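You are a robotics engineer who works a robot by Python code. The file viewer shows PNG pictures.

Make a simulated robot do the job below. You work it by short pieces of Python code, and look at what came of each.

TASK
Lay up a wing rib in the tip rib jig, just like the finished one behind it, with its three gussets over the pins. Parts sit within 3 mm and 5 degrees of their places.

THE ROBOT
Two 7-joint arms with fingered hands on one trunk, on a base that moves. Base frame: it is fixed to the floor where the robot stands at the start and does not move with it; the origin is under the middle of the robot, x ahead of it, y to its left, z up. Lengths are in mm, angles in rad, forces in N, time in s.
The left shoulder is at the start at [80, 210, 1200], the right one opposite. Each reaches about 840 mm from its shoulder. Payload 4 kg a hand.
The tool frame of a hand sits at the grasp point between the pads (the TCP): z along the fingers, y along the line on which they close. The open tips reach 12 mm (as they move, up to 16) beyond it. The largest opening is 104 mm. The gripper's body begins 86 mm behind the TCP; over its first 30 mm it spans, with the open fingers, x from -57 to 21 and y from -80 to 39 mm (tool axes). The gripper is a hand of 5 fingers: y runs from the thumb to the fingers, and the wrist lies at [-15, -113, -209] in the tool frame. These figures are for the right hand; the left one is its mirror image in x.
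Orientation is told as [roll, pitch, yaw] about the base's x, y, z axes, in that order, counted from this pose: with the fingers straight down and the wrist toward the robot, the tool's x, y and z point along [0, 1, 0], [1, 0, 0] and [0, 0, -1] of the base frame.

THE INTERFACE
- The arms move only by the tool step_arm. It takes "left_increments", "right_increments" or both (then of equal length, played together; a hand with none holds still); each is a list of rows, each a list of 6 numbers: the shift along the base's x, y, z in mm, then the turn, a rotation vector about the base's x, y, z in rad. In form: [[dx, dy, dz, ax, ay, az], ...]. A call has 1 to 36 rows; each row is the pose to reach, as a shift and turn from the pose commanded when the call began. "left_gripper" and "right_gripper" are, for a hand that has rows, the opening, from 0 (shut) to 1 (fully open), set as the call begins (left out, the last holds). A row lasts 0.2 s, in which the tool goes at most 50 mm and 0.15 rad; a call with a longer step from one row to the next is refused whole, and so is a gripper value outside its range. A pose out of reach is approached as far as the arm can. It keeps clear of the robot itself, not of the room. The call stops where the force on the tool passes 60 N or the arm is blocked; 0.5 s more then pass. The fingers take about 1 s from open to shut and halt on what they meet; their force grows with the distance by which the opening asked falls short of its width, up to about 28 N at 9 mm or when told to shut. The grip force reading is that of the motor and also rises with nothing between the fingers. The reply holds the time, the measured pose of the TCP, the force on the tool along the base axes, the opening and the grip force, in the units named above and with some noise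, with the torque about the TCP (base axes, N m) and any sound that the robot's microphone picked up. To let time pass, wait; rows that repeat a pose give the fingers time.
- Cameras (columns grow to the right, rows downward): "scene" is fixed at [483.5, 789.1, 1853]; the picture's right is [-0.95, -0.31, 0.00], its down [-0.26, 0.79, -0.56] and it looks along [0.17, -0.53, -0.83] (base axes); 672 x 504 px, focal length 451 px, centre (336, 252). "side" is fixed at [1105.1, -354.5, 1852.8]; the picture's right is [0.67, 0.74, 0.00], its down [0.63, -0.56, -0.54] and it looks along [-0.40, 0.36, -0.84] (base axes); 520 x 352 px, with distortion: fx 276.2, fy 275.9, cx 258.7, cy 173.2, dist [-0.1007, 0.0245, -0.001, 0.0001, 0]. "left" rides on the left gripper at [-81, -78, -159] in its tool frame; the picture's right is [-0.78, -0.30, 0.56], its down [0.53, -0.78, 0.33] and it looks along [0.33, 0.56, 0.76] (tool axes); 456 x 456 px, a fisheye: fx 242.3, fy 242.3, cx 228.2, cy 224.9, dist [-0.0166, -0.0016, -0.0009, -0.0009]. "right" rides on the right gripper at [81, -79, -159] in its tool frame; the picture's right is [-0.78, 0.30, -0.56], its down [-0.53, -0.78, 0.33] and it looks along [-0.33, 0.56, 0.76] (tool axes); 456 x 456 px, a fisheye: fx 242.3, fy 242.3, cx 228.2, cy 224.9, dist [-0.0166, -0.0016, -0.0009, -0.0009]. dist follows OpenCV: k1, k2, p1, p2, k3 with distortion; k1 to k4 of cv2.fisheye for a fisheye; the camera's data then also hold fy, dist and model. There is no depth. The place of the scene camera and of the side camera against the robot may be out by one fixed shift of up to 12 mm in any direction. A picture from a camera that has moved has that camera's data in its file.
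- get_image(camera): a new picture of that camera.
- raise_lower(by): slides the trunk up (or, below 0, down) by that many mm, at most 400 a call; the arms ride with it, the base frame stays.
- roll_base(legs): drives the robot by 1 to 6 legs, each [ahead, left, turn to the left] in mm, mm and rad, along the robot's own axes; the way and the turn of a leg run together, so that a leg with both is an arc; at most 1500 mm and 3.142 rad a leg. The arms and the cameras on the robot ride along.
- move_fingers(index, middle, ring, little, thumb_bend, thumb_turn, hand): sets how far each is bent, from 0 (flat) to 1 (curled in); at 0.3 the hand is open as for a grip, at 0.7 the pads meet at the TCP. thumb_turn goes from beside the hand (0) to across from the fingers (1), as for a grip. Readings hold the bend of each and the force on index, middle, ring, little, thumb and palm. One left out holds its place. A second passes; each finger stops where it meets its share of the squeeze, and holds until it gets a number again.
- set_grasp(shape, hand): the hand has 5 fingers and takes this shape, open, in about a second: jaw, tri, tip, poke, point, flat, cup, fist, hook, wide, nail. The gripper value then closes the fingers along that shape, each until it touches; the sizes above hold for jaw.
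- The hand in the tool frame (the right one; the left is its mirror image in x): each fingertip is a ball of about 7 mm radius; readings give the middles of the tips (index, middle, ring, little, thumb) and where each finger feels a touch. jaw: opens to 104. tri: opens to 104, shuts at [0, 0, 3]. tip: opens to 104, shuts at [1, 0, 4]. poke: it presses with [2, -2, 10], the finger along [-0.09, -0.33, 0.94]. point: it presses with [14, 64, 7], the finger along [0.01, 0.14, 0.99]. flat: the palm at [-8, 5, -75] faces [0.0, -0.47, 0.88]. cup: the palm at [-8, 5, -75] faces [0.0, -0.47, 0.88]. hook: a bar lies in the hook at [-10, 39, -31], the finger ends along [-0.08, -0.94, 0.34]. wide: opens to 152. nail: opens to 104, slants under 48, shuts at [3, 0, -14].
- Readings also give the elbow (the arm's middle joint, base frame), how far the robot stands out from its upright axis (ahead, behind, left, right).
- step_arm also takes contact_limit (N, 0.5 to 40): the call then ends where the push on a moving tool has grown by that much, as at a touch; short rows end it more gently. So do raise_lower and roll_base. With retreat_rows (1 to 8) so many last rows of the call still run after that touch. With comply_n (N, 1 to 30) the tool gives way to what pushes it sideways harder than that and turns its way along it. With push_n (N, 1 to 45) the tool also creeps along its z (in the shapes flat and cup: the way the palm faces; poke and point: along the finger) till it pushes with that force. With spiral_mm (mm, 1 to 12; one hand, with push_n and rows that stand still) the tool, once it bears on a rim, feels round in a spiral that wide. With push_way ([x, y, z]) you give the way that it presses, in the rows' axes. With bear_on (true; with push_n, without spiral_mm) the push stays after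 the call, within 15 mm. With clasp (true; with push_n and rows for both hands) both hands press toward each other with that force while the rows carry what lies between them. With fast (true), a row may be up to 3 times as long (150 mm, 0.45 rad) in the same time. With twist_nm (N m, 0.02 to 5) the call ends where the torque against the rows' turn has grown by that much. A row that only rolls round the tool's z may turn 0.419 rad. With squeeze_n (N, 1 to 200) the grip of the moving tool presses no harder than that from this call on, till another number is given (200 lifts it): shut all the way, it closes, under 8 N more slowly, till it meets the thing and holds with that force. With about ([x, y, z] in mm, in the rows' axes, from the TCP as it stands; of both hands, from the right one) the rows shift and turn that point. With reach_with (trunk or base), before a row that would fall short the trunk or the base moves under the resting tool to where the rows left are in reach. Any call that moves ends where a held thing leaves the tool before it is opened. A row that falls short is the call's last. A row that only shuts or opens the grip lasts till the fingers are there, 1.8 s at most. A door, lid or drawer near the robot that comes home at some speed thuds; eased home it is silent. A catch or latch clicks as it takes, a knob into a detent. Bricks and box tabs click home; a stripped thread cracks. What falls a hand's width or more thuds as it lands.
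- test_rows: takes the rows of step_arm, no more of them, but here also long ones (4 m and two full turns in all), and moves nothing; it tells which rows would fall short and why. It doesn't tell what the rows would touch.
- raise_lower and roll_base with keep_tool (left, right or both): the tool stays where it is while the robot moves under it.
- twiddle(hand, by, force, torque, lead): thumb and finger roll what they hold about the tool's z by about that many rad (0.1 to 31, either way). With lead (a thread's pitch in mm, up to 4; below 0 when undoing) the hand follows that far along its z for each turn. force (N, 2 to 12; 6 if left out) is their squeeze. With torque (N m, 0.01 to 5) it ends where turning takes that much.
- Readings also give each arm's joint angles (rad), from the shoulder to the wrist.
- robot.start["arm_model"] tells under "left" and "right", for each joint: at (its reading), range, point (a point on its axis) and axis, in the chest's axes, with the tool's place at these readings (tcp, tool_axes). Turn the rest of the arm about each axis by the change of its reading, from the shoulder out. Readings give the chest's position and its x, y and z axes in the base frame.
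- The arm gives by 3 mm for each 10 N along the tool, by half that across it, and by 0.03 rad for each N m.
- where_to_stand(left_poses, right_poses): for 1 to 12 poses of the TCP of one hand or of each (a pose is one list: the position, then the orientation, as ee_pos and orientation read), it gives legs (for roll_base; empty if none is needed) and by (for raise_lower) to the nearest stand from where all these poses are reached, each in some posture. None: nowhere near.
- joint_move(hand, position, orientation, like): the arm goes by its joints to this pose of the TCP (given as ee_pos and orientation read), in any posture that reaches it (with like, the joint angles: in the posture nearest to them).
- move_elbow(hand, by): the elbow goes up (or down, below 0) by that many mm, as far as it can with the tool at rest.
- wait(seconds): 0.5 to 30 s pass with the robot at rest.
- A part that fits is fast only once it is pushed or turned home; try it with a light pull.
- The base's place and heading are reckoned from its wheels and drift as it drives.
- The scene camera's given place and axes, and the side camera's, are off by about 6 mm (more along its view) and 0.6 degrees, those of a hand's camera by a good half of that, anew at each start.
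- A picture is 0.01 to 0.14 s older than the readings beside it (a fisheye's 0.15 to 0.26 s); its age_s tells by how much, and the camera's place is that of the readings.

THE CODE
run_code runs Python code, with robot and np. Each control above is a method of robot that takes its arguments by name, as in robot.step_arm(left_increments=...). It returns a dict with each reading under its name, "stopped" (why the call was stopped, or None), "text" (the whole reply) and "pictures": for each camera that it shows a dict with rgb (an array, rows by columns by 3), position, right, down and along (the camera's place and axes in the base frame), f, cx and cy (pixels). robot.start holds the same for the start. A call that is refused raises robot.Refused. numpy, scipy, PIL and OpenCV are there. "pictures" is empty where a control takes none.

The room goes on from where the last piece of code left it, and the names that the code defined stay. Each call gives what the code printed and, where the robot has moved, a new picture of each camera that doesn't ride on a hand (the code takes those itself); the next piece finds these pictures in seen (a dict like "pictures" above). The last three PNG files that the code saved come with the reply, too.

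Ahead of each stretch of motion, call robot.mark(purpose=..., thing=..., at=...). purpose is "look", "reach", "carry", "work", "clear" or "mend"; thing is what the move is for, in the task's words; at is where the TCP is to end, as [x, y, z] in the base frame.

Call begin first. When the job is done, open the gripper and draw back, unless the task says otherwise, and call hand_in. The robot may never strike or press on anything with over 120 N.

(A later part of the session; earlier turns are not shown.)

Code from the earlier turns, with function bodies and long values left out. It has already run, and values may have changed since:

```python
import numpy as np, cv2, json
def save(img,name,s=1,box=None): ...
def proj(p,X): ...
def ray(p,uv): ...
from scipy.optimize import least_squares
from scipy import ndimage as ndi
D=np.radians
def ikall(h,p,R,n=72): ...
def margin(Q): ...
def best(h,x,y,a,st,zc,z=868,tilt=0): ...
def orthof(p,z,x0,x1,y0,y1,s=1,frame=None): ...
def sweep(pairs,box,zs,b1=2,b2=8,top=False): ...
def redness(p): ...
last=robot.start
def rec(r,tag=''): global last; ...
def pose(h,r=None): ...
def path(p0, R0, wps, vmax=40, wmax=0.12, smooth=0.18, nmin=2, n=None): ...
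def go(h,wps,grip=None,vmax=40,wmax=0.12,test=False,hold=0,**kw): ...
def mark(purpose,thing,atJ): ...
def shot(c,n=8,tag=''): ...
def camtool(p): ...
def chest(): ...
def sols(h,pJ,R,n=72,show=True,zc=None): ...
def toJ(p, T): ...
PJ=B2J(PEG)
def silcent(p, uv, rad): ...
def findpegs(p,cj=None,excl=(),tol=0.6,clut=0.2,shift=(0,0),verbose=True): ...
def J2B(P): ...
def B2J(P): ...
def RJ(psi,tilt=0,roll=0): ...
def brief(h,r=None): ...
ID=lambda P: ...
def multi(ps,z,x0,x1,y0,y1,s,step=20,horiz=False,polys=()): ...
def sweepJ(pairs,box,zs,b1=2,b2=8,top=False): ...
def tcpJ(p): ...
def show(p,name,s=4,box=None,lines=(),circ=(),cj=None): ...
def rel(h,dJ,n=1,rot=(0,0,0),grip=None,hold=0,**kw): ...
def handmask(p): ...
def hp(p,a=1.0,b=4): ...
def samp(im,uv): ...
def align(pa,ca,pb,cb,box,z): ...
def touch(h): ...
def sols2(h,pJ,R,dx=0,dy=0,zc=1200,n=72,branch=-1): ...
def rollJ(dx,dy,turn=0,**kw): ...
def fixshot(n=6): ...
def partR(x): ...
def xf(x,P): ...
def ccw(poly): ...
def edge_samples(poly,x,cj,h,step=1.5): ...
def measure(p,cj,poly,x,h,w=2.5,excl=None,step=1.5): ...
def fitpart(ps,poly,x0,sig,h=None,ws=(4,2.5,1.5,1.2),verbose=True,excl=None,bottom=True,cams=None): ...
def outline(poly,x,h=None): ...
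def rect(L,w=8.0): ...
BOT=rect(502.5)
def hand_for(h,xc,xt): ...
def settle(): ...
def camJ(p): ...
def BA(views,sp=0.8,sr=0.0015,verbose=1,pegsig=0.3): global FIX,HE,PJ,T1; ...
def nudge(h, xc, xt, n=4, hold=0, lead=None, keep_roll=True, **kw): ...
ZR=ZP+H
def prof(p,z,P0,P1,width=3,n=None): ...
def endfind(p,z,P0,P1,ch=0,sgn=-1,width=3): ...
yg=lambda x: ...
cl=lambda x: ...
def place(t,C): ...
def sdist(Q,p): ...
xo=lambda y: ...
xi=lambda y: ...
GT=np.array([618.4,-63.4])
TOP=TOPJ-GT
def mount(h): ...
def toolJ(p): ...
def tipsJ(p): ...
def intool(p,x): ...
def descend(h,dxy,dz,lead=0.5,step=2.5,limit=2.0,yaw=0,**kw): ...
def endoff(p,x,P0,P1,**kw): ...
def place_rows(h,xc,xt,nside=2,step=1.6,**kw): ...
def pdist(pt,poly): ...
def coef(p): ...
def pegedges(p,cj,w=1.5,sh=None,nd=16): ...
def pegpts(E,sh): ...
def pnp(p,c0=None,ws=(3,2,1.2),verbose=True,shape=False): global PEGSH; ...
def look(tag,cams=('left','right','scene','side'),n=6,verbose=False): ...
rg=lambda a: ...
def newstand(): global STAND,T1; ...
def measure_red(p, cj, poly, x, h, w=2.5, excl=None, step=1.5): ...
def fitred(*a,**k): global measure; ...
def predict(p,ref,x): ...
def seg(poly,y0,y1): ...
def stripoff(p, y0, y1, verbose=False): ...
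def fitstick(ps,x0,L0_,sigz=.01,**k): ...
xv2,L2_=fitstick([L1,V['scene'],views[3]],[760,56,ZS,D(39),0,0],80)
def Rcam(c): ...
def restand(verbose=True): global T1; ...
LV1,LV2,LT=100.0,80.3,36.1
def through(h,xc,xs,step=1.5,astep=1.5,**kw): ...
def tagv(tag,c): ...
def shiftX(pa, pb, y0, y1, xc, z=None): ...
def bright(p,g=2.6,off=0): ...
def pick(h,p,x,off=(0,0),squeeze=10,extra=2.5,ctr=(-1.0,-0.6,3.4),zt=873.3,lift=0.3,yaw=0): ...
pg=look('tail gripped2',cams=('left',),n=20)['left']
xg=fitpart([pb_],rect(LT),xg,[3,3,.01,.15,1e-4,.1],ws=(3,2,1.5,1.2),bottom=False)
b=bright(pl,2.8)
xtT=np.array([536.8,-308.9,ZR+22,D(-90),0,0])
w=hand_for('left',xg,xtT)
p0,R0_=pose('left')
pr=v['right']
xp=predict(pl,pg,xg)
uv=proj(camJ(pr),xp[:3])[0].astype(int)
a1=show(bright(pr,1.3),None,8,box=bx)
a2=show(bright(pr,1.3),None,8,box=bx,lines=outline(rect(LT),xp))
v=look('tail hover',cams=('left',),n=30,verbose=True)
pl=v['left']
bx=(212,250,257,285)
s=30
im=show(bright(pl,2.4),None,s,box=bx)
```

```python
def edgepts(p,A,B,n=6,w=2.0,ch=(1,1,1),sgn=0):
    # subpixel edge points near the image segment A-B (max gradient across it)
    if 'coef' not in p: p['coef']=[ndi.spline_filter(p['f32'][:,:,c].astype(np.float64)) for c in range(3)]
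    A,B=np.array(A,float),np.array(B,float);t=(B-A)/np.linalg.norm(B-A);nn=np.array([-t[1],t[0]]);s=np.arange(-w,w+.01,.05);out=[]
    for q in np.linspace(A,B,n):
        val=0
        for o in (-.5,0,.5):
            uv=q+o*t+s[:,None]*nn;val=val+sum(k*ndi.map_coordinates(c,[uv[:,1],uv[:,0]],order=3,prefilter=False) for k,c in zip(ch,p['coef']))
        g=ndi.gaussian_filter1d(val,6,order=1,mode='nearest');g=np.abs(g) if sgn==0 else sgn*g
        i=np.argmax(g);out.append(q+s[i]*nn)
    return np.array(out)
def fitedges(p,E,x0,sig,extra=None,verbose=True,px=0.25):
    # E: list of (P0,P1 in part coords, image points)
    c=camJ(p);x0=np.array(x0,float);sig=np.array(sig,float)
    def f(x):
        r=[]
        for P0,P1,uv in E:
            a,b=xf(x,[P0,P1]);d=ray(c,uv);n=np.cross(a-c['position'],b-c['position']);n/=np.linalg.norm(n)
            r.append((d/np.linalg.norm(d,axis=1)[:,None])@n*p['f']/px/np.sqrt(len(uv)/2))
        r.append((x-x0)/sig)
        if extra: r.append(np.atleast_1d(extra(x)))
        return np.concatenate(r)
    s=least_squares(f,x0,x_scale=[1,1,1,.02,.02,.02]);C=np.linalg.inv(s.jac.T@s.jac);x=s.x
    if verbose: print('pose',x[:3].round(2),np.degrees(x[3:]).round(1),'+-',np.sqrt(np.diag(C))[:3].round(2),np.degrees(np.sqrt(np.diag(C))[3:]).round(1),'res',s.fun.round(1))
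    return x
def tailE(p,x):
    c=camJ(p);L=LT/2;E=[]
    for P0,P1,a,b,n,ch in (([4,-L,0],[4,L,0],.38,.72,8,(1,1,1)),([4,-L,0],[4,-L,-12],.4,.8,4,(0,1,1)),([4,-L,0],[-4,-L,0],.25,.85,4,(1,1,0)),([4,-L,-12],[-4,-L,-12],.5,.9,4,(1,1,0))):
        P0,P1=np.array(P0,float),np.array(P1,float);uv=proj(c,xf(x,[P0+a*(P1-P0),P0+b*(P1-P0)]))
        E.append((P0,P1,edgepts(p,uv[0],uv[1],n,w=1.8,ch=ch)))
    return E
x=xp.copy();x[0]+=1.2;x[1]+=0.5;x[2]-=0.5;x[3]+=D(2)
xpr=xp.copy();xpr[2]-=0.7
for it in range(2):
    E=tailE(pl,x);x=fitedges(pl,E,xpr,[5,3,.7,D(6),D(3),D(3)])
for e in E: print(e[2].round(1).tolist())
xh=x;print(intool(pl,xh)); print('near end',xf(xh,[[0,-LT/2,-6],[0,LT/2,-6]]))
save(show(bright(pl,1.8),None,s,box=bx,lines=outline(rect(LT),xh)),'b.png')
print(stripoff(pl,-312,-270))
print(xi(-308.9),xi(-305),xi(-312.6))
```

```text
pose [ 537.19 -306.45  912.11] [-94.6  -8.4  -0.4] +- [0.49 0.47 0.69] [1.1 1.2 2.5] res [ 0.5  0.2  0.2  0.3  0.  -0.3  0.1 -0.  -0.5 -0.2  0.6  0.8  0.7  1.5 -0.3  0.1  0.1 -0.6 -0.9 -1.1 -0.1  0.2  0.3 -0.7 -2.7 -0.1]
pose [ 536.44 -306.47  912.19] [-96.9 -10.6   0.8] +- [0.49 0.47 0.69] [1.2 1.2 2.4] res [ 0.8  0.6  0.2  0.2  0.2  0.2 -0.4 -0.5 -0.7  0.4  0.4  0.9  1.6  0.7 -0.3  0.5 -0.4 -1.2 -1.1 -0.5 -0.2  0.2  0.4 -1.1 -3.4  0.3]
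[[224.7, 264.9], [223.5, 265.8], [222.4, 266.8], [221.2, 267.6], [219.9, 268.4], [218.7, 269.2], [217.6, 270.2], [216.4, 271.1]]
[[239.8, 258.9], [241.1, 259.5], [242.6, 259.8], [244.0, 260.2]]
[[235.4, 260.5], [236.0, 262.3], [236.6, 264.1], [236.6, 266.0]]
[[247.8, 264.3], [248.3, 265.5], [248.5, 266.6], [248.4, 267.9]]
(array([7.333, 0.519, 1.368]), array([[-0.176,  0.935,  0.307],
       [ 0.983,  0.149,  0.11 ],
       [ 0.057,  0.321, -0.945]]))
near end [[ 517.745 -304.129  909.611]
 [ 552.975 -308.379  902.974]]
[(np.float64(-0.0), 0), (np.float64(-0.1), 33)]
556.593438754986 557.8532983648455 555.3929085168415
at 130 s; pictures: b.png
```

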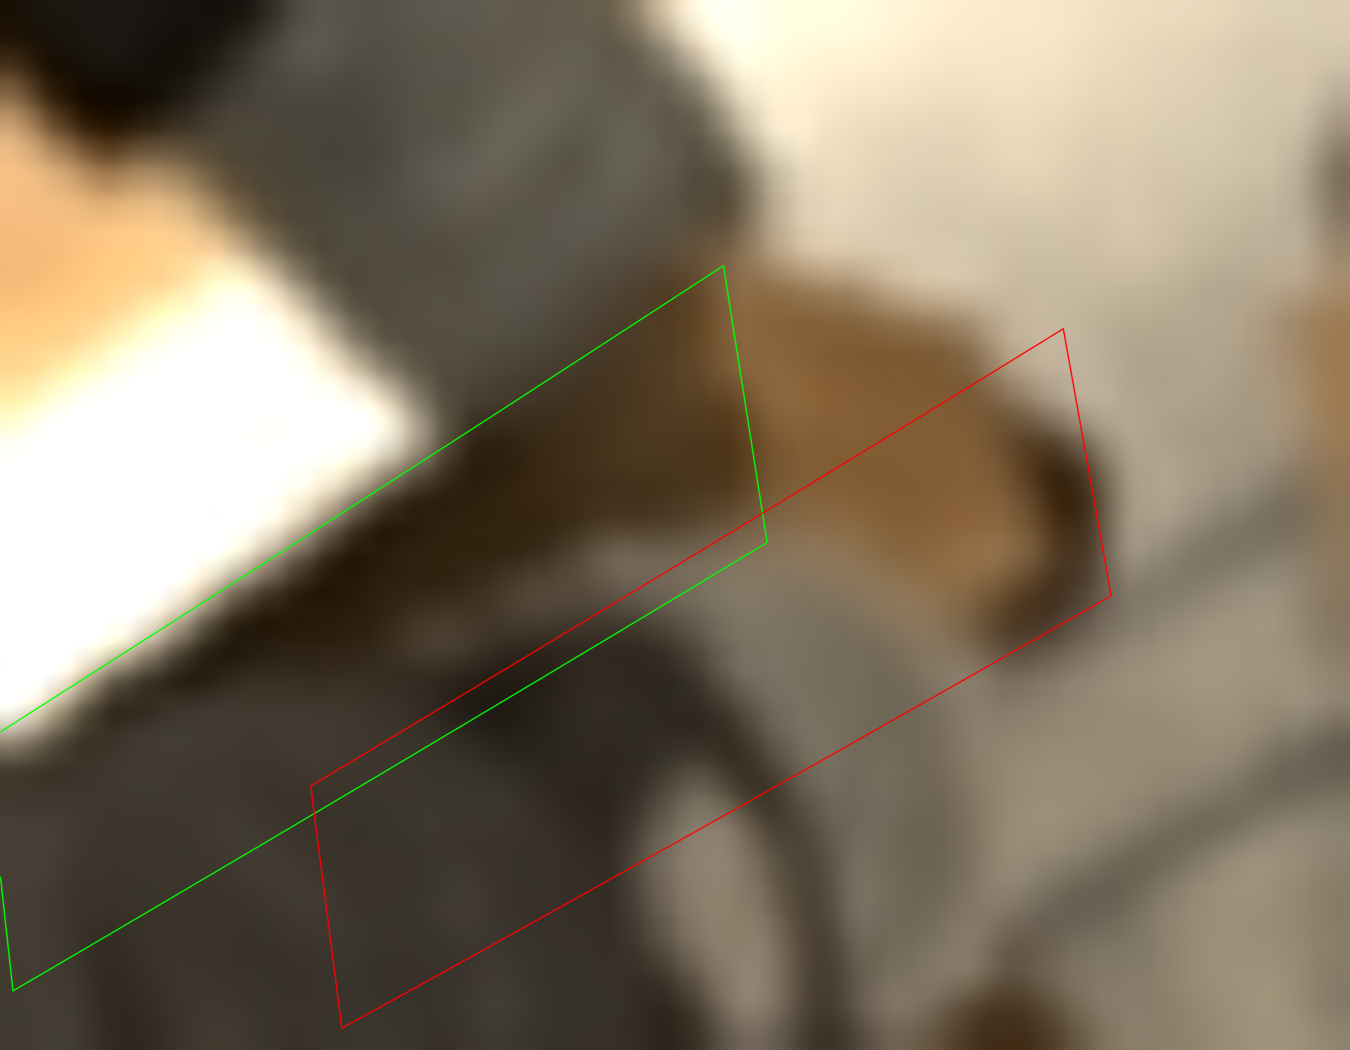

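```python
def tailE(p,x,sb=1):
    c=camJ(p);L=LT/2;E=[]
    for P0,P1,a,b,n,ch,sg in (([4,-L,0],[4,L,0],.38,.72,8,(1,1,1),0),([4,-L,0],[4,-L,-12],.4,.8,4,(0,1,1),0),([4,-L,0],[-4,-L,0],.25,.85,4,(1,1,0),-1),([4,-L,-12],[-4,-L,-12],.5,.9,4,(1,1,0),sb)):
        P0,P1=np.array(P0,float),np.array(P1,float);uv=proj(c,xf(x,[P0+a*(P1-P0),P0+b*(P1-P0)]))
        E.append((P0,P1,edgepts(p,uv[0],uv[1],n,w=1.8,ch=ch,sgn=sg)))
    return E
x=xp.copy();x[0]+=1.2;x[1]+=0.5;x[2]-=0.5;x[3]+=D(2)
for it in range(2):
    E=tailE(pl,x);x=fitedges(pl,E,xpr,[5,3,.7,D(6),D(4),D(3)])
for e in E: print(e[2].round(1).tolist())
xh=x;print(intool(pl,xh)); print('ends',xf(xh,[[0,-LT/2,-6],[0,LT/2,-6]]))
save(show(bright(pl,1.8),None,s,box=bx,lines=outline(rect(LT),xh)),'b.png')
save(show(pl,None,8,box=(200,230,320,340),lines=outline(BOT,np.array([514.2,-61.2,ZR,0,0,0]))+outline(TOP,np.array([*GT,ZR,0,0,0]))[:1],circ=[(np.r_[q[:2],880.8],3.5) for q in PJ[:8]]),'a.png')
```

```text
pose [ 539.38 -306.75  911.86] [-86.9  -1.   -0.4] +- [0.49 0.48 0.69] [1.6 1.1 2.5] res [-0.3 -0.5 -0.3 -0.  -0.1 -0.3  0.3  0.4 -0.3 -0.4  0.1 -0.1 -0.7  0.7 -0.5  0.5  0.7 -0.2 -0.3  0.4  0.4  0.1 -0.1  0.5 -0.2 -0.1]
pose [ 539.45 -306.73  911.87] [-86.5  -0.5  -0.7] +- [0.48 0.48 0.69] [1.5 1.1 2.6] res [-0.4 -0.5 -0.2  0.1 -0.3 -0.2  0.4  0.4 -0.1 -0.4 -0.  -0.  -0.8  0.7 -0.2  0.4  1.2 -0.1 -0.4 -0.1  0.4  0.1 -0.   0.6 -0.  -0.2]
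[[223.2, 266.1], [221.9, 267.2], [220.5, 268.0], [219.0, 268.9], [217.8, 270.1], [216.5, 271.0], [214.9, 271.8], [213.6, 272.8]]
[[238.2, 258.6], [239.5, 258.8], [240.7, 259.3], [241.9, 259.7]]
[[235.3, 259.4], [235.4, 261.2], [236.3, 262.8], [236.7, 264.5]]
[[244.7, 264.3], [245.5, 265.2], [246.0, 266.2], [246.3, 267.3]]
(array([10.252,  0.89 ,  2.104]), array([[ 0.009,  0.99 ,  0.141],
       [ 0.998, -0.017,  0.054],
       [ 0.056,  0.14 , -0.989]]))
ends [[ 521.389 -307.913  906.023]
 [ 557.42  -305.708  905.725]]
at 130 s; pictures: b.png, a.png
```

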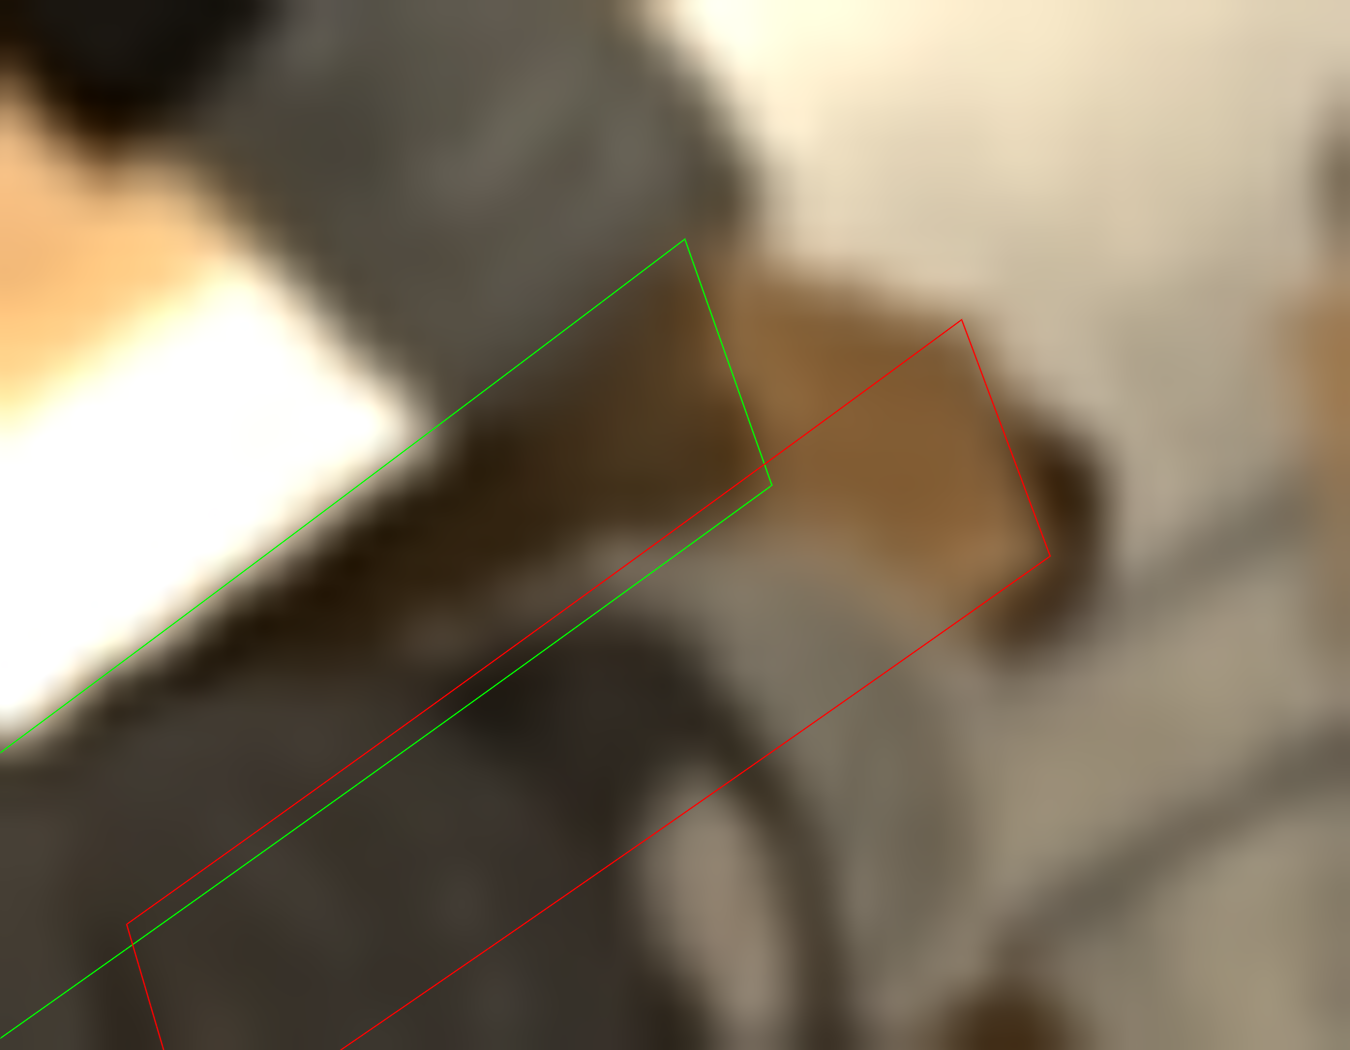

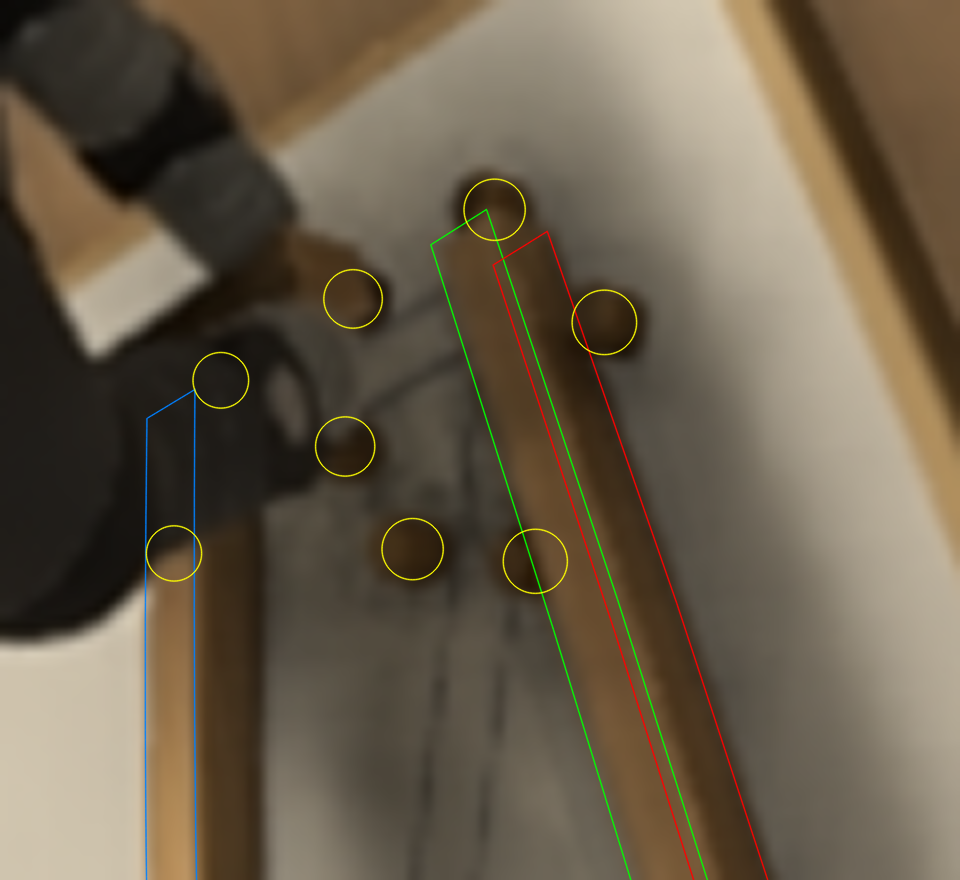

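```python
ph=pl;xh0=xh.copy()
xt=np.array([536.8,-308.8,903.6,D(-90),D(-0.5),0])
r=nudge('left',xh,xt,n=4,hold=2,lead=0.75);brief('left');touch('left')
def tailfit(tag,ref,xr):
    p=look(tag,cams=('left',),n=24,verbose=True)['left'];xp=predict(p,ref,xr);print('pred',xp[:3].round(2),np.degrees(xp[3:]).round(1))
    x=xp.copy()
    try:
        for it in range(2): E=tailE(p,x,sb=0);x=fitedges(p,E,xp,[2,2,.5,D(3),D(2),D(2)],verbose=it==1)
    except Exception as e: print(e)
    a1=show(bright(p,2.2),None,10,box=(200,235,280,315));a2=show(bright(p,2.2),None,10,box=(200,235,280,315),lines=outline(rect(LT),xp)+outline(BOT,np.array([514.2,-61.2,ZR,0,0,0]))[:1],circ=[(np.r_[q[:2],880.8],3.5) for q in PJ[:8]])
    save(np.hstack([a1,a2]),'a.png');return p,xp,x
pl,xp,x=tailfit('tail low',ph,xh0)
```

```text
left t 131.2 J [ 524.5 -308.7  906.3] ori [  8.02  -3.44 -90.78] F [0.7, -0.6, 0.1] open 7.0 grip 3.8 stop None
   q [-0.613, 1.487, -1.735, 1.121, 1.056, -0.815, 0.599] elbowJ [ 647.   84. 1163.] chest [271.3, 169.2, 1185.4]
   tips [[-1.4, 9.9, 3.4], [9.1, -2.8, -55.3], [24.8, -6.0, -61.9], [36.3, -7.7, -66.9], [0.6, -10.7, 2.7]] ff [2.6, 0.0, 0.0, 0.0, 2.5, 0.1]
['left_mean force: [-0.11, -0.06, 0.24]', 'left_ft_torque: [-0.01, -0.01, 0.01]', 'left_touch: [[-0.8, 4.6, 4.2], -, -, -, [0.6, -3.3, 2.7]]'] []
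left tail low pegs 11 pts 82 mad 0.18 [-1.34  1.64 -1.66] [-1.  -0.1 -0.2] 0.07
pred [ 536.98 -309.21  906.26] [-89.8  -0.   -0.4]
pose [ 536.49 -309.15  906.3 ] [-92.   -2.   -0.3] +- [0.35 0.37 0.49] [1.2 1.  1.8] res [ 0.  -0.2 -0.1  0.2  0.  -0.3  0.2  0.4 -0.1 -0.1  0.4  0.2 -0.4  1.2 -0.2  0.6 -0.1  0.  -0.3 -1.1 -0.2  0.   0.1 -0.7 -1.   0.1]
at 131 s; pictures: scene, side, a.png
```

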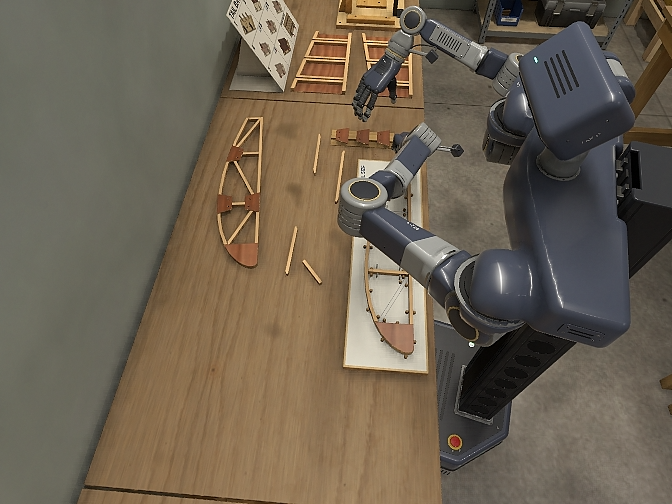

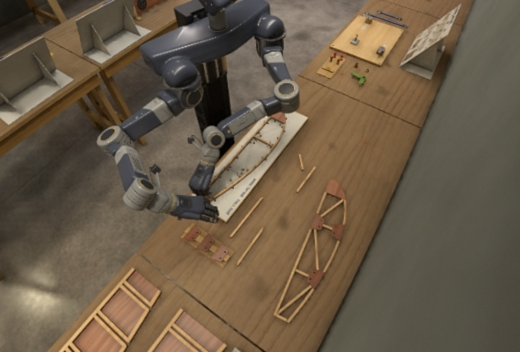

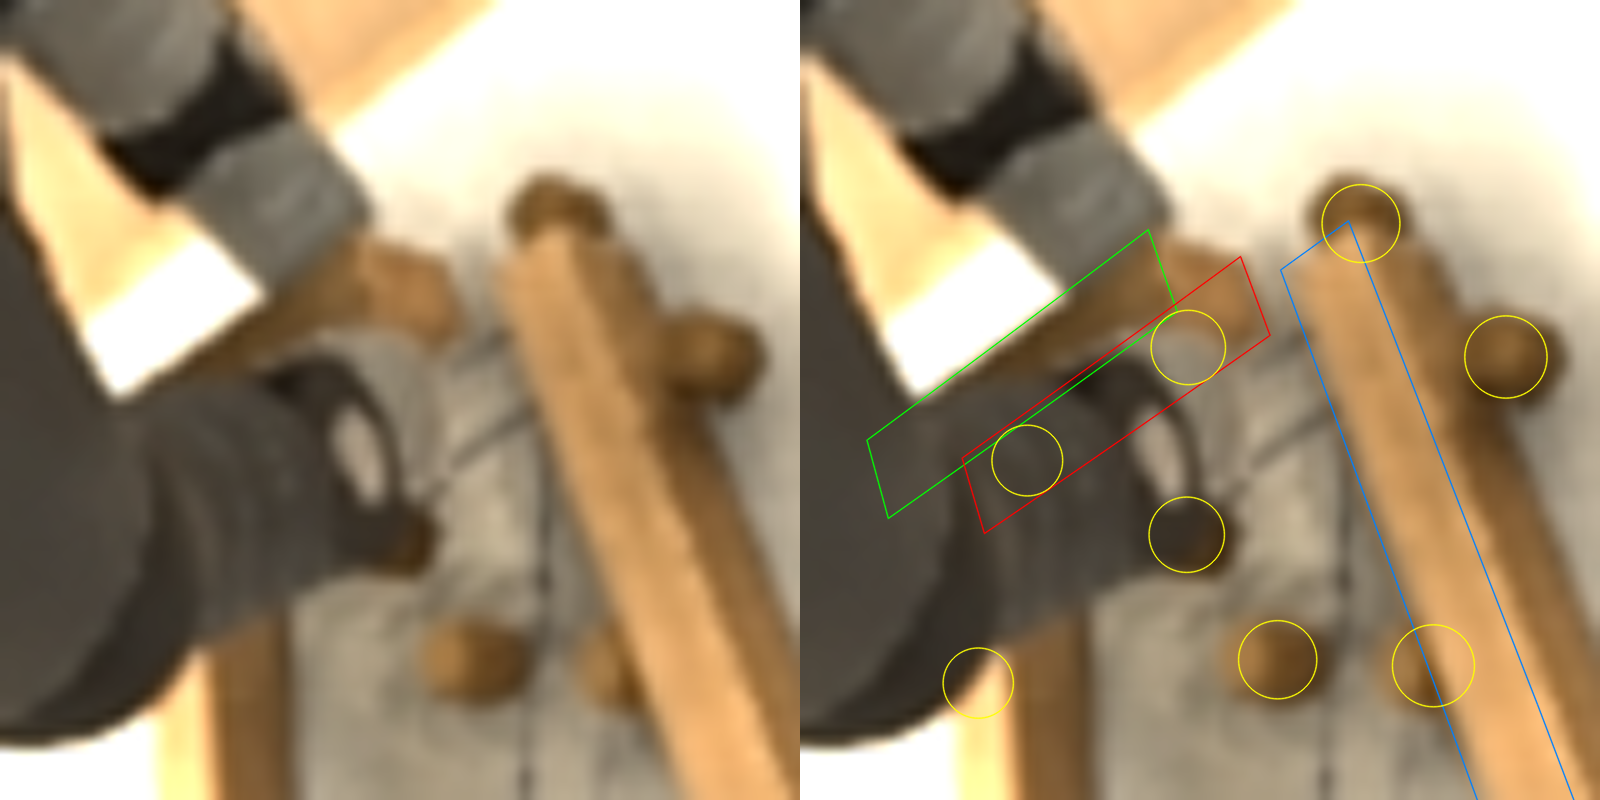

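```python
xc=(xp+x)/2;pl1=pl;xc1=xc.copy()
r=descend('left',(-0.1,0.35),-17,lead=0.3,step=1.7,limit=1.5,yaw=D(0.8));brief('left');touch('left')
pl,xp,x=tailfit('tail down',pl1,xc1)
```

```text
left t 133.7 J [ 525.2 -308.2  891.1] ori [  8.02  -3.61 -90.15] F [-0.7, 0.8, -0.4] open 7.8 grip 3.5 stop stopped in row 10 (left hand): the force on the tool changed by as much as was asked; the commanded pose now lies on the row's line, as far along as the tool got
   q [-0.621, 1.477, -1.763, 1.11, 1.044, -0.796, 0.628] elbowJ [ 647.   80. 1156.] chest [271.6, 170.7, 1183.0]
   tips [[-1.3, 9.1, 3.6], [9.1, -2.8, -55.3], [24.8, -6.0, -61.9], [36.3, -7.7, -66.9], [0.6, -10.7, 2.7]] ff [3.0, 0.1, 0.0, 0.1, 3.7, 0.1]
['left_ft_torque: [0.02, 0.04, 0.03]', 'left_touch: [[-2.5, 4.1, 3.4], -, -, -, [-0.8, -4.9, 4.2]]'] []
left tail down pegs 10 pts 75 mad 0.14 [-0.02  1.97 -0.61] [-2.   0.1 -0.4] 0.12
pred [ 536.21 -308.49  891.28] [-90.3  -1.2  -0.2]
pose [ 534.67 -308.37  891.47] [-92.8  -7.7  -0.2] +- [0.36 0.37 0.49] [1.2 1.  1.8] res [ 3.2  2.9 -0.5 -0.5 -0.5 -0.2 -0.4 -0.4 -0.4  1.5  0.3  1.3  2.3  0.8  0.8 -0.5 -1.2 -1.5 -1.3 -1.7 -0.8  0.1  0.4 -0.8 -3.3  0. ]
at 134 s; pictures: scene, side, a.png
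```

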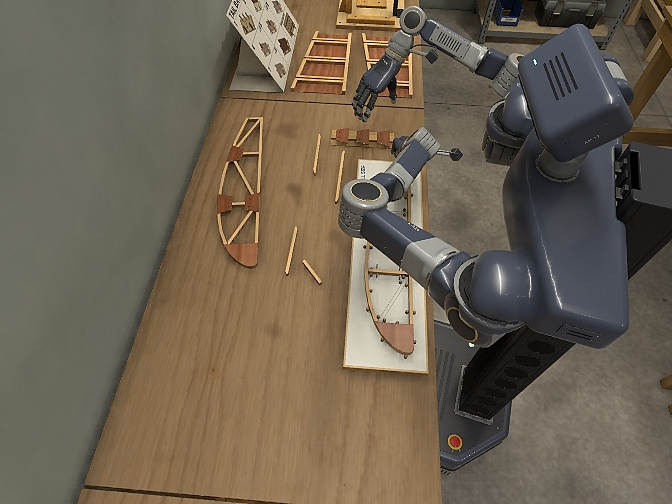

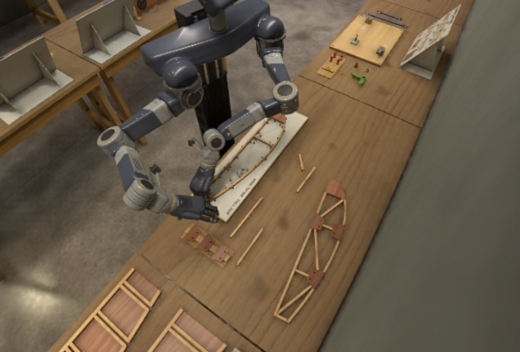

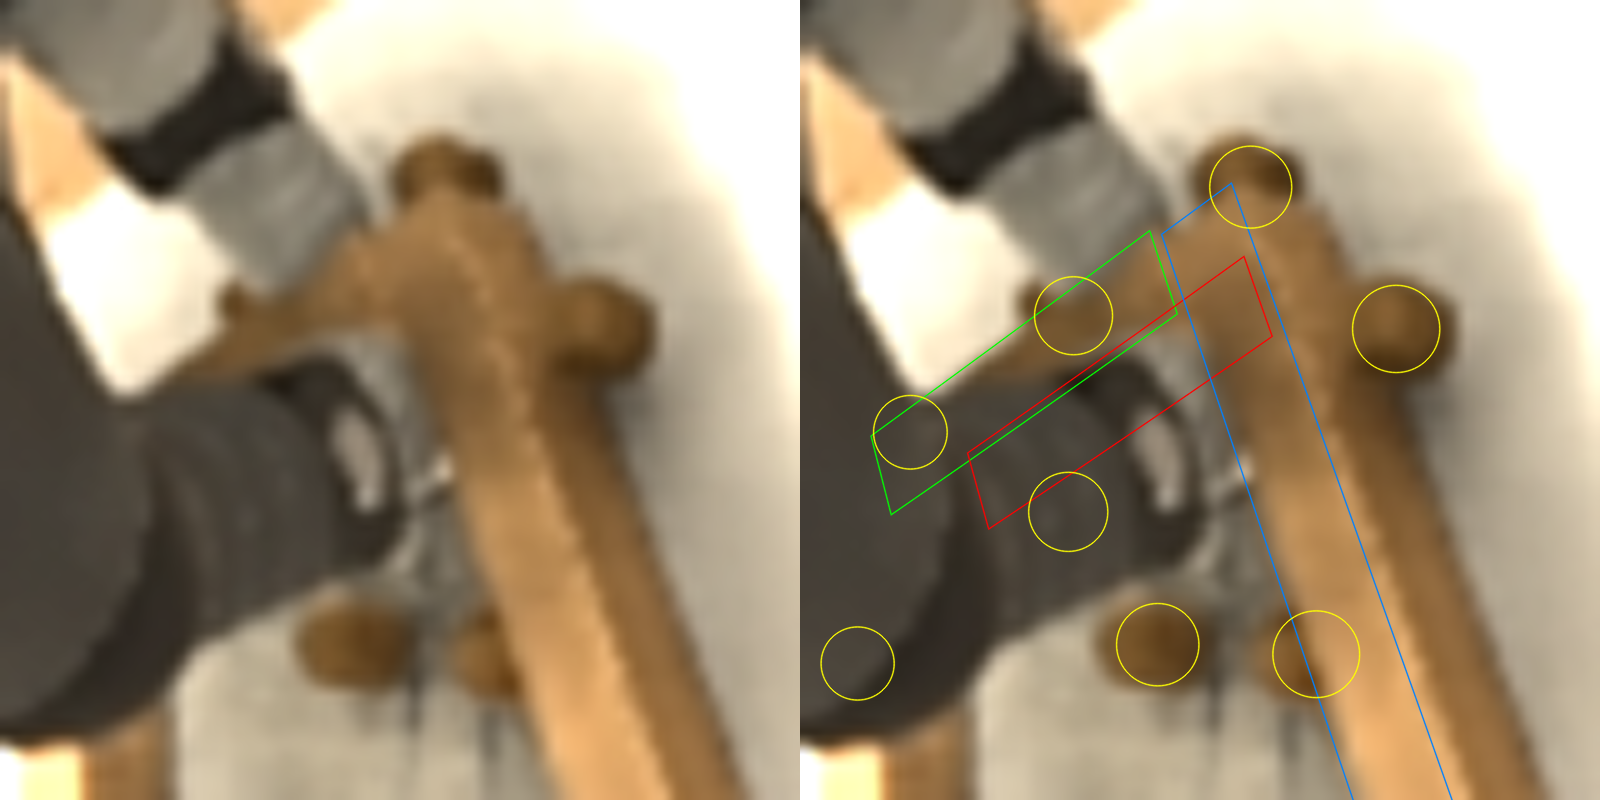

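```python
print(robot.start['arm_model']['left'])
jobs={'V2':((760,56.5,873),[39.3,-140.7],(559,-148,891),[90,-90]),
'D1':((820,-6,873),[-1.5],(555,123,891),[-28]),
'D2':((713,-281,873),[-1.4],(560,-48,891),[23.6]),
'D3':((790,-367,873),[0],(556,-233,891),[-28]),
'G1':((600,-452,878),[90,-90],(541,51.5,895),[90,-90]),
'G2':((664,-452,878),[90,-90],(594,51.5,895),[-90,90]),
'G3':((729,-452,878),[90,-90],(575,-141,895),[-101,79])}
bJ=B2J(chest()[0]);print(bJ)
def mg(h,p,psi,dx,dy,zc=1185,tilt=0):
    s=sols2(h,np.array(p,float),RJ(psi,tilt),dx,dy,zc,n=36);return -9 if s is None else s[2]
for h in ('left','right'):
  for (X0,Y0) in ((305,105),(250,-20),(250,-150),(250,-300),(200,-300),(250,-420)):
    dx,dy=X0-bJ[0],Y0-bJ[1]
    print(h,X0,Y0,' | '.join(k+' '+','.join('%.2f'%mg(h,a,q,dx,dy) for q in qa)+'>'+','.join('%.2f'%mg(h,b,q,dx,dy) for q in qb) for k,(a,qa,b,qb) in jobs.items()).replace('-9.00','--'))
```

```text
{'at': [1.26083, 1.45089, -0.56077, 1.96559, 1.43414, -2.01289, 0.48869], 'range': [[-1.8675, 1.8675], [-1.15192, 2.16421], [-2.56563, 2.56563], [0.03491, 2.56563], [-2.86234, 2.86234], [-2.00713, 2.00713], [-3.00197, 3.00197]], 'point': [[77.1, 208.0, 70.6], [77.2, 208.1, 0.6], [104.5, 293.2, -10.0], [157.5, 493.2, -51.5], [184.0, 435.4, 23.2], [261.1, 348.5, 190.9], [303.4, 348.6, 135.1]], 'axis': [[-0.0023, -0.0016, 1.0], [0.9523, -0.3051, 0.0017], [-0.3032, -0.9457, 0.1174], [0.7883, -0.3181, -0.5268], [-0.3777, 0.4257, -0.8223], [-0.3739, -0.8825, -0.2851], [-0.6041, -0.0015, 0.7969]], 'slides': [False, False, False, False, False, False, False], 'tcp': [375.1, 333.9, -18.0], 'tool_axes': [[-0.0002, 1.0, 0.0018], [1.0, 0.0002, 0.0028], [0.0028, 0.0018, -1.0]]}
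[ 309.603  109.115 1183.001]
left 305 105 V2 0.47,0.68>0.17,0.86 | D1 0.63>0.01 | D2 0.27>0.20 | D3 -->0.60 | G1 --,-->0.35,0.22 | G2 --,-->0.35,0.31 | G3 --,-->0.92,0.26
left 250 -20 V2 0.68,0.54>0.39,0.58 | D1 0.84>-0.02 | D2 0.65>0.19 | D3 -->0.57 | G1 --,0.53>0.30,0.23 | G2 --,0.12>0.41,0.41 | G3 --,-->0.67,0.34
left 250 -150 V2 0.63,0.46>0.32,0.33 | D1 0.79>0.14 | D2 0.58>0.10 | D3 0.78>0.36 | G1 --,1.00>0.22,0.18 | G2 --,0.98>0.24,0.38 | G3 --,0.79>0.45,0.29
left 250 -300 V2 0.70,0.28>0.37,0.27 | D1 0.75>0.20 | D2 0.56>-0.04 | D3 0.69>0.00 | G1 0.40,0.77>0.17,0.18 | G2 0.36,0.97>0.14,0.33 | G3 0.30,0.98>0.35,0.33
left 200 -300 V2 0.89,0.09>0.51,0.39 | D1 0.80>0.35 | D2 0.70>0.08 | D3 0.87>0.13 | G1 0.37,0.92>0.32,0.13 | G2 0.31,0.99>0.21,0.50 | G3 --,0.94>0.43,0.47
left 250 -420 V2 0.88,-->0.21,0.13 | D1 0.69>0.37 | D2 0.41>0.21 | D3 0.76>0.03 | G1 0.41,0.52>0.40,0.09 | G2 0.56,0.74>0.11,0.53 | G3 0.53,0.90>0.17,0.18
right 305 105 V2 0.92,0.15>0.58,0.30 | D1 0.83>0.27 | D2 0.65>0.09 | D3 0.83>0.11 | G1 0.35,0.80>0.41,0.15 | G2 0.29,0.99>0.15,0.59 | G3 --,0.97>0.37,0.55
right 250 -20 V2 0.98,-->0.65,0.25 | D1 0.84>0.43 | D2 0.78>0.40 | D3 0.96>0.24 | G1 0.54,0.76>0.78,0.17 | G2 0.48,0.90>0.28,0.93 | G3 0.40,0.87>0.29,0.62
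right 250 -150 V2 0.70,-->0.72,0.20 | D1 0.49>0.41 | D2 0.79>0.67 | D3 0.91>0.42 | G1 0.72,0.60>0.94,-- | G2 0.67,0.71>--,0.96 | G3 0.63,0.83>0.26,0.71
right 250 -300 V2 --,-->0.98,0.25 | D1 -->-- | D2 0.70>0.67 | D3 0.83>0.41 | G1 0.83,0.34>0.69,-- | G2 0.82,0.48>--,0.41 | G3 0.81,0.66>0.08,0.98
right 200 -300 V2 --,-->0.95,0.14 | D1 -->-- | D2 0.75>0.74 | D3 0.86>0.40 | G1 0.82,0.44>0.43,-- | G2 0.82,0.61>--,-- | G3 0.74,0.63>--,0.95
right 250 -420 V2 --,-->0.95,-- | D1 -->-- | D2 0.69>0.42 | D3 0.78>0.41 | G1 0.85,0.25>--,-- | G2 0.92,0.42>--,-- | G3 0.87,0.47>--,0.95
at 134 s; pictures: none, as the robot has not moved
```

```python
mark('clear','tail post',[532,-296,930])
r=rel('left',[0,0,0],1,grip=0.17,hold=1);brief('left')
p0,R0_=pose('left');pj=B2J(p0)
r=go('left',[(pj+[0,0,16],R0_,8),(pj+[6,12,40],RJ(-92,6),14)],hold=2);brief('left')
v=look('tail released',n=16,verbose=True);pl=v['left']
xT=np.array([536.8,-308.9,ZR,D(-90),0,0])
uv=proj(camJ(pl),xT[:3])[0].astype(int);bx=(uv[0]-40,uv[1]-40,uv[0]+40,uv[1]+40)
a1=show(bright(pl,1.5),None,10,box=bx);a2=show(bright(pl,1.5),None,10,box=bx,lines=outline(rect(LT),xT))
save(np.hstack([a1,a2]),'a.png');save(pl['rgb'],'b.png',2)
print([(i,q[:2].round(1).tolist()) for i,q in enumerate(PJ) if -240<q[1]<-60])
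```

```text
left t 134.9 J [ 525.2 -308.4  891.3] ori [  8.14  -3.5  -90.44] F [0.2, 0.0, 0.2] open 16.1 grip 0.1 stop None
   q [-0.621, 1.478, -1.763, 1.11, 1.044, -0.794, 0.628] elbowJ [ 647.   80. 1156.] chest [271.6, 170.6, 1183.0]
   tips [[-1.1, 12.9, 3.6], [9.1, -2.8, -55.3], [24.8, -6.0, -61.9], [36.3, -7.7, -66.9], [-0.6, -14.9, 2.7]] ff [0.0, 0.1, 0.0, 0.1, 0.4, 0.0]
left t 136.6 J [ 530.9 -297.7  932.3] ori [  5.96  -0.23 -91.7 ] F [-0.4, -0.2, -0.5] open 19.8 grip 0.1 stop None
   q [-0.574, 1.541, -1.676, 1.133, 1.215, -0.895, 0.464] elbowJ [ 654.   89. 1177.] chest [271.6, 170.6, 1183.0]
   tips [[0.4, 15.4, 4.1], [8.1, -3.4, -47.3], [25.1, -6.3, -55.1], [37.0, -8.1, -62.9], [0.0, -15.8, 2.6]] ff [0.0, 0.1, 0.0, 0.0, 0.0, 0.0]
left tail released pegs 15 pts 144 mad 0.19 [-0.04  1.61 -1.65] [ 0.8 -1.8 -2.8] 0.06
right tail released pegs 5 pts 37 mad 0.1 [0.25 0.4  0.19] [-0.2  0.4 -0.4] -0.04
[(8, [575.7, -231.7]), (9, [597.6, -214.0]), (10, [584.1, -199.0]), (11, [569.4, -191.2]), (12, [522.3, -203.0]), (13, [506.0, -213.0]), (14, [586.9, -156.3]), (15, [586.9, -139.9]), (16, [526.8, -156.1]), (17, [526.8, -139.9]), (18, [596.7, -112.6]), (19, [581.6, -119.7]), (20, [522.4, -83.2])]
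at 137 s; pictures: scene, side, a.png, b.png
```

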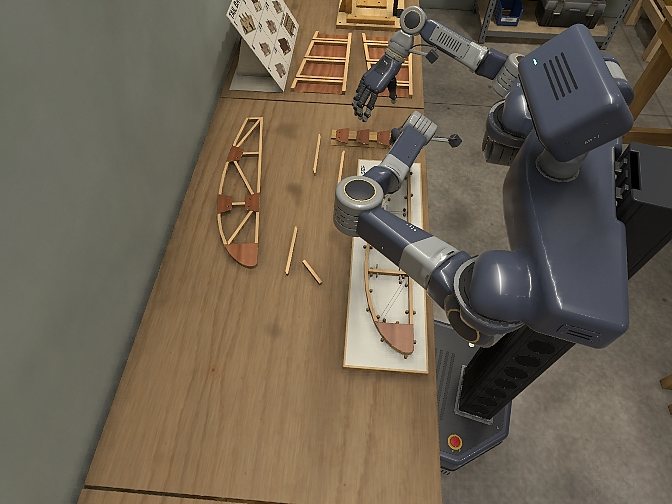

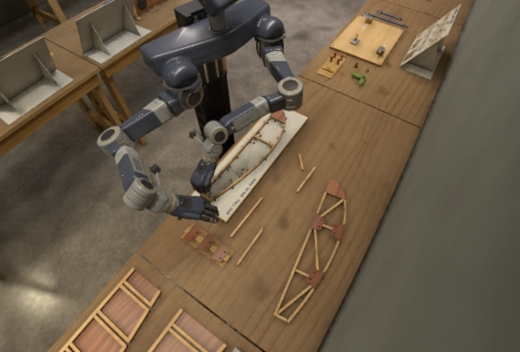

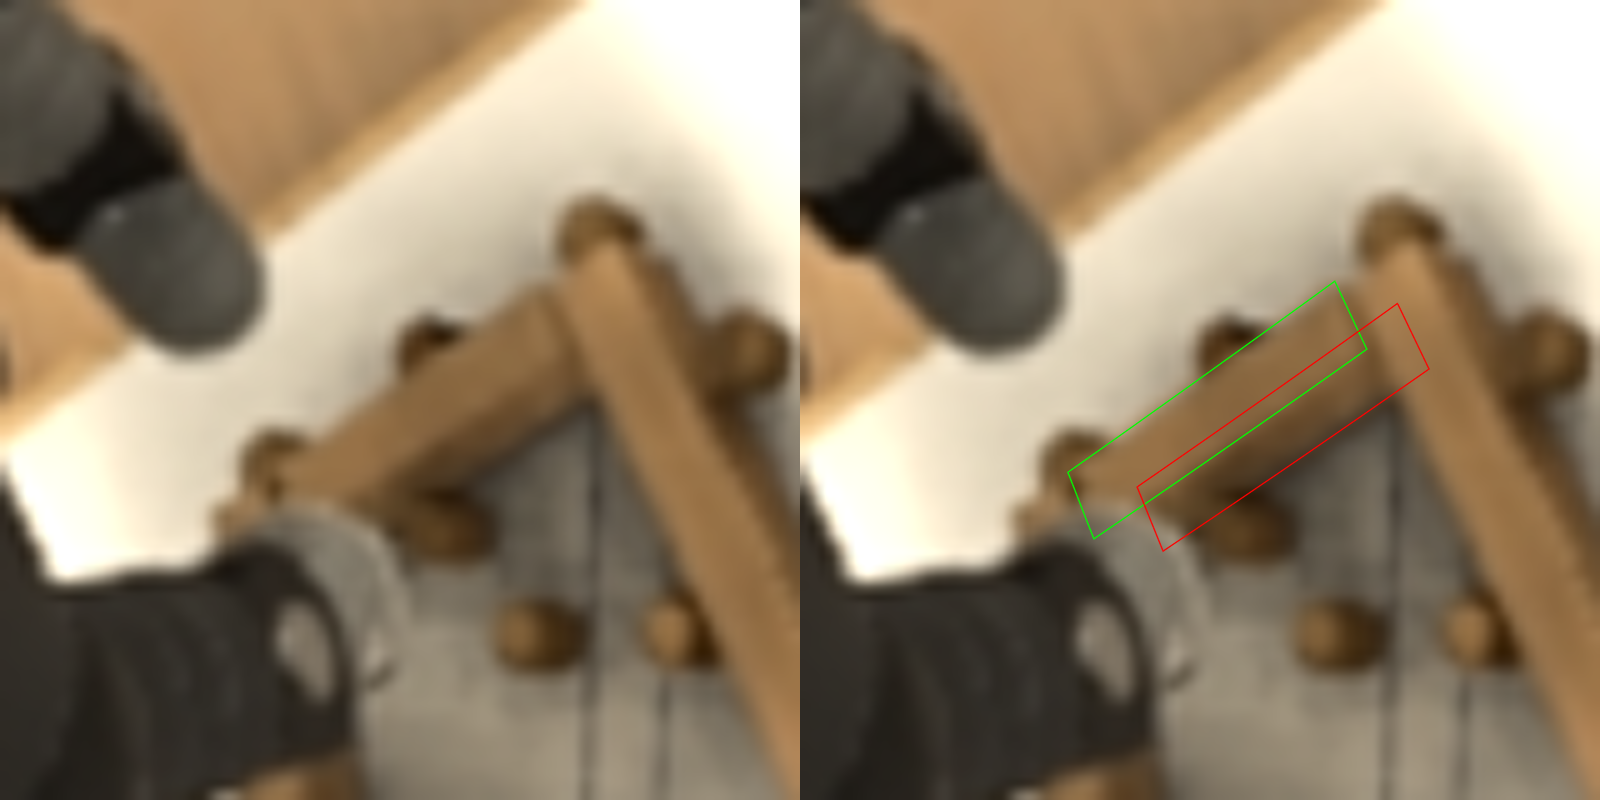

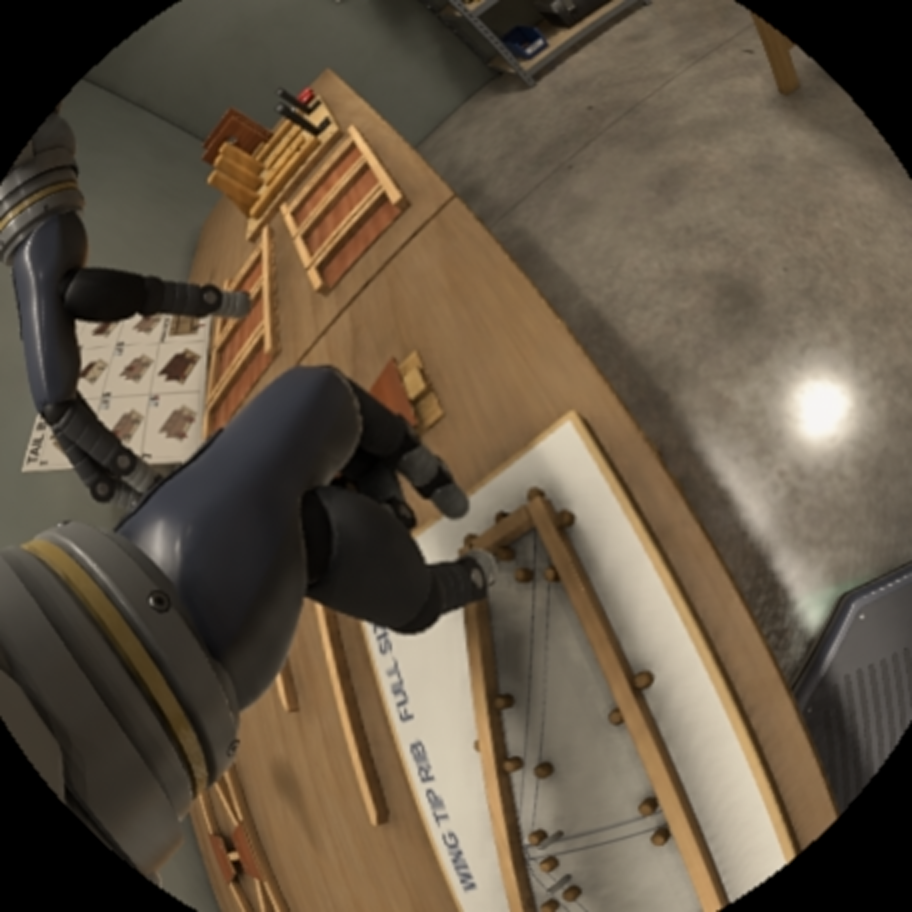

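```python
print(xv2[:3],np.degrees(xv2[3:]),LV2)
mark('reach','rear post',[760,56,873])
psi=np.degrees(xv2[3])-180
wp=[(np.array([580,-215,958]),RJ(-100,3),40),(np.array([742,26,940]),RJ(psi+3),42),(np.r_[xv2[:2],905],RJ(psi),20)]
r=go('left',wp,test=True)
if 'every row' in r['text']:
    r=go('left',wp,grip=0.24,hold=2);brief('left')
    v=look('v2 hover',n=12,verbose=True);pl=v['left'];pr=v['right']
    x=fitpart([pl],rect(LV2),xv2,[4,4,.01,.08,1e-4,1e-4])
    uv=proj(camJ(pl),x[:3])[0].astype(int);bx=(uv[0]-70,uv[1]-70,uv[0]+70,uv[1]+70)
    save(show(bright(pl,1.4),None,6,box=bx,lines=outline(rect(LV2),x)),'a.png');save(pl['rgb'],'b.png',2);save(pr['rgb'],'c.png',2)
```

```text
[760.108  56.516 872.   ] [39.287 -0.     0.   ] 80.3
14 every row is in reach
left fingertips at the last pose, as now bent (base frame): [[712.0, 219.0, 900.0], [731.0, 228.0, 952.0], [746.0, 221.0, 959.0], [756.0, 215.0, 966.0], [731.0, 244.0, 901.0]]
left t 139.9 J [760.5  58.4 903.4] ori [  -0.23   -0.11 -140.8 ] F [-1.0, -0.3, -0.3] open 27.1 grip 0.1 stop None
   q [0.482, 1.321, -1.478, 1.264, 1.948, -1.506, -1.466] elbowJ [ 712.  382. 1106.] chest [271.9, 171.2, 1183.2]
   tips [[-0.1, 19.1, 4.4], [9.1, -4.3, -46.6], [25.1, -6.3, -55.1], [35.8, -8.5, -61.7], [-0.6, -19.7, 2.5]] ff [0.1, 0.0, 0.0, 0.0, 0.0, 0.0]
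left v2 hover pegs 25 pts 200 mad 0.15 [ 0.43  1.15 -1.78] [ 1.1 -2.5 -0.4] -0.07
right v2 hover pegs 20 pts 239 mad 0.17 [-0.06  1.22  0.55] [1.6 0.4 0.5] -0.34
pose [760.36  56.2  872.  ] [39.01 -0.    0.  ] +- [0.25 0.29 0.01] [0.34 0.01 0.01]
    left [(46, 0.11), (36, 0.15), (31, -0.06)] mad 0.14
at 140 s; pictures: scene, side, a.png, b.png, c.png
```

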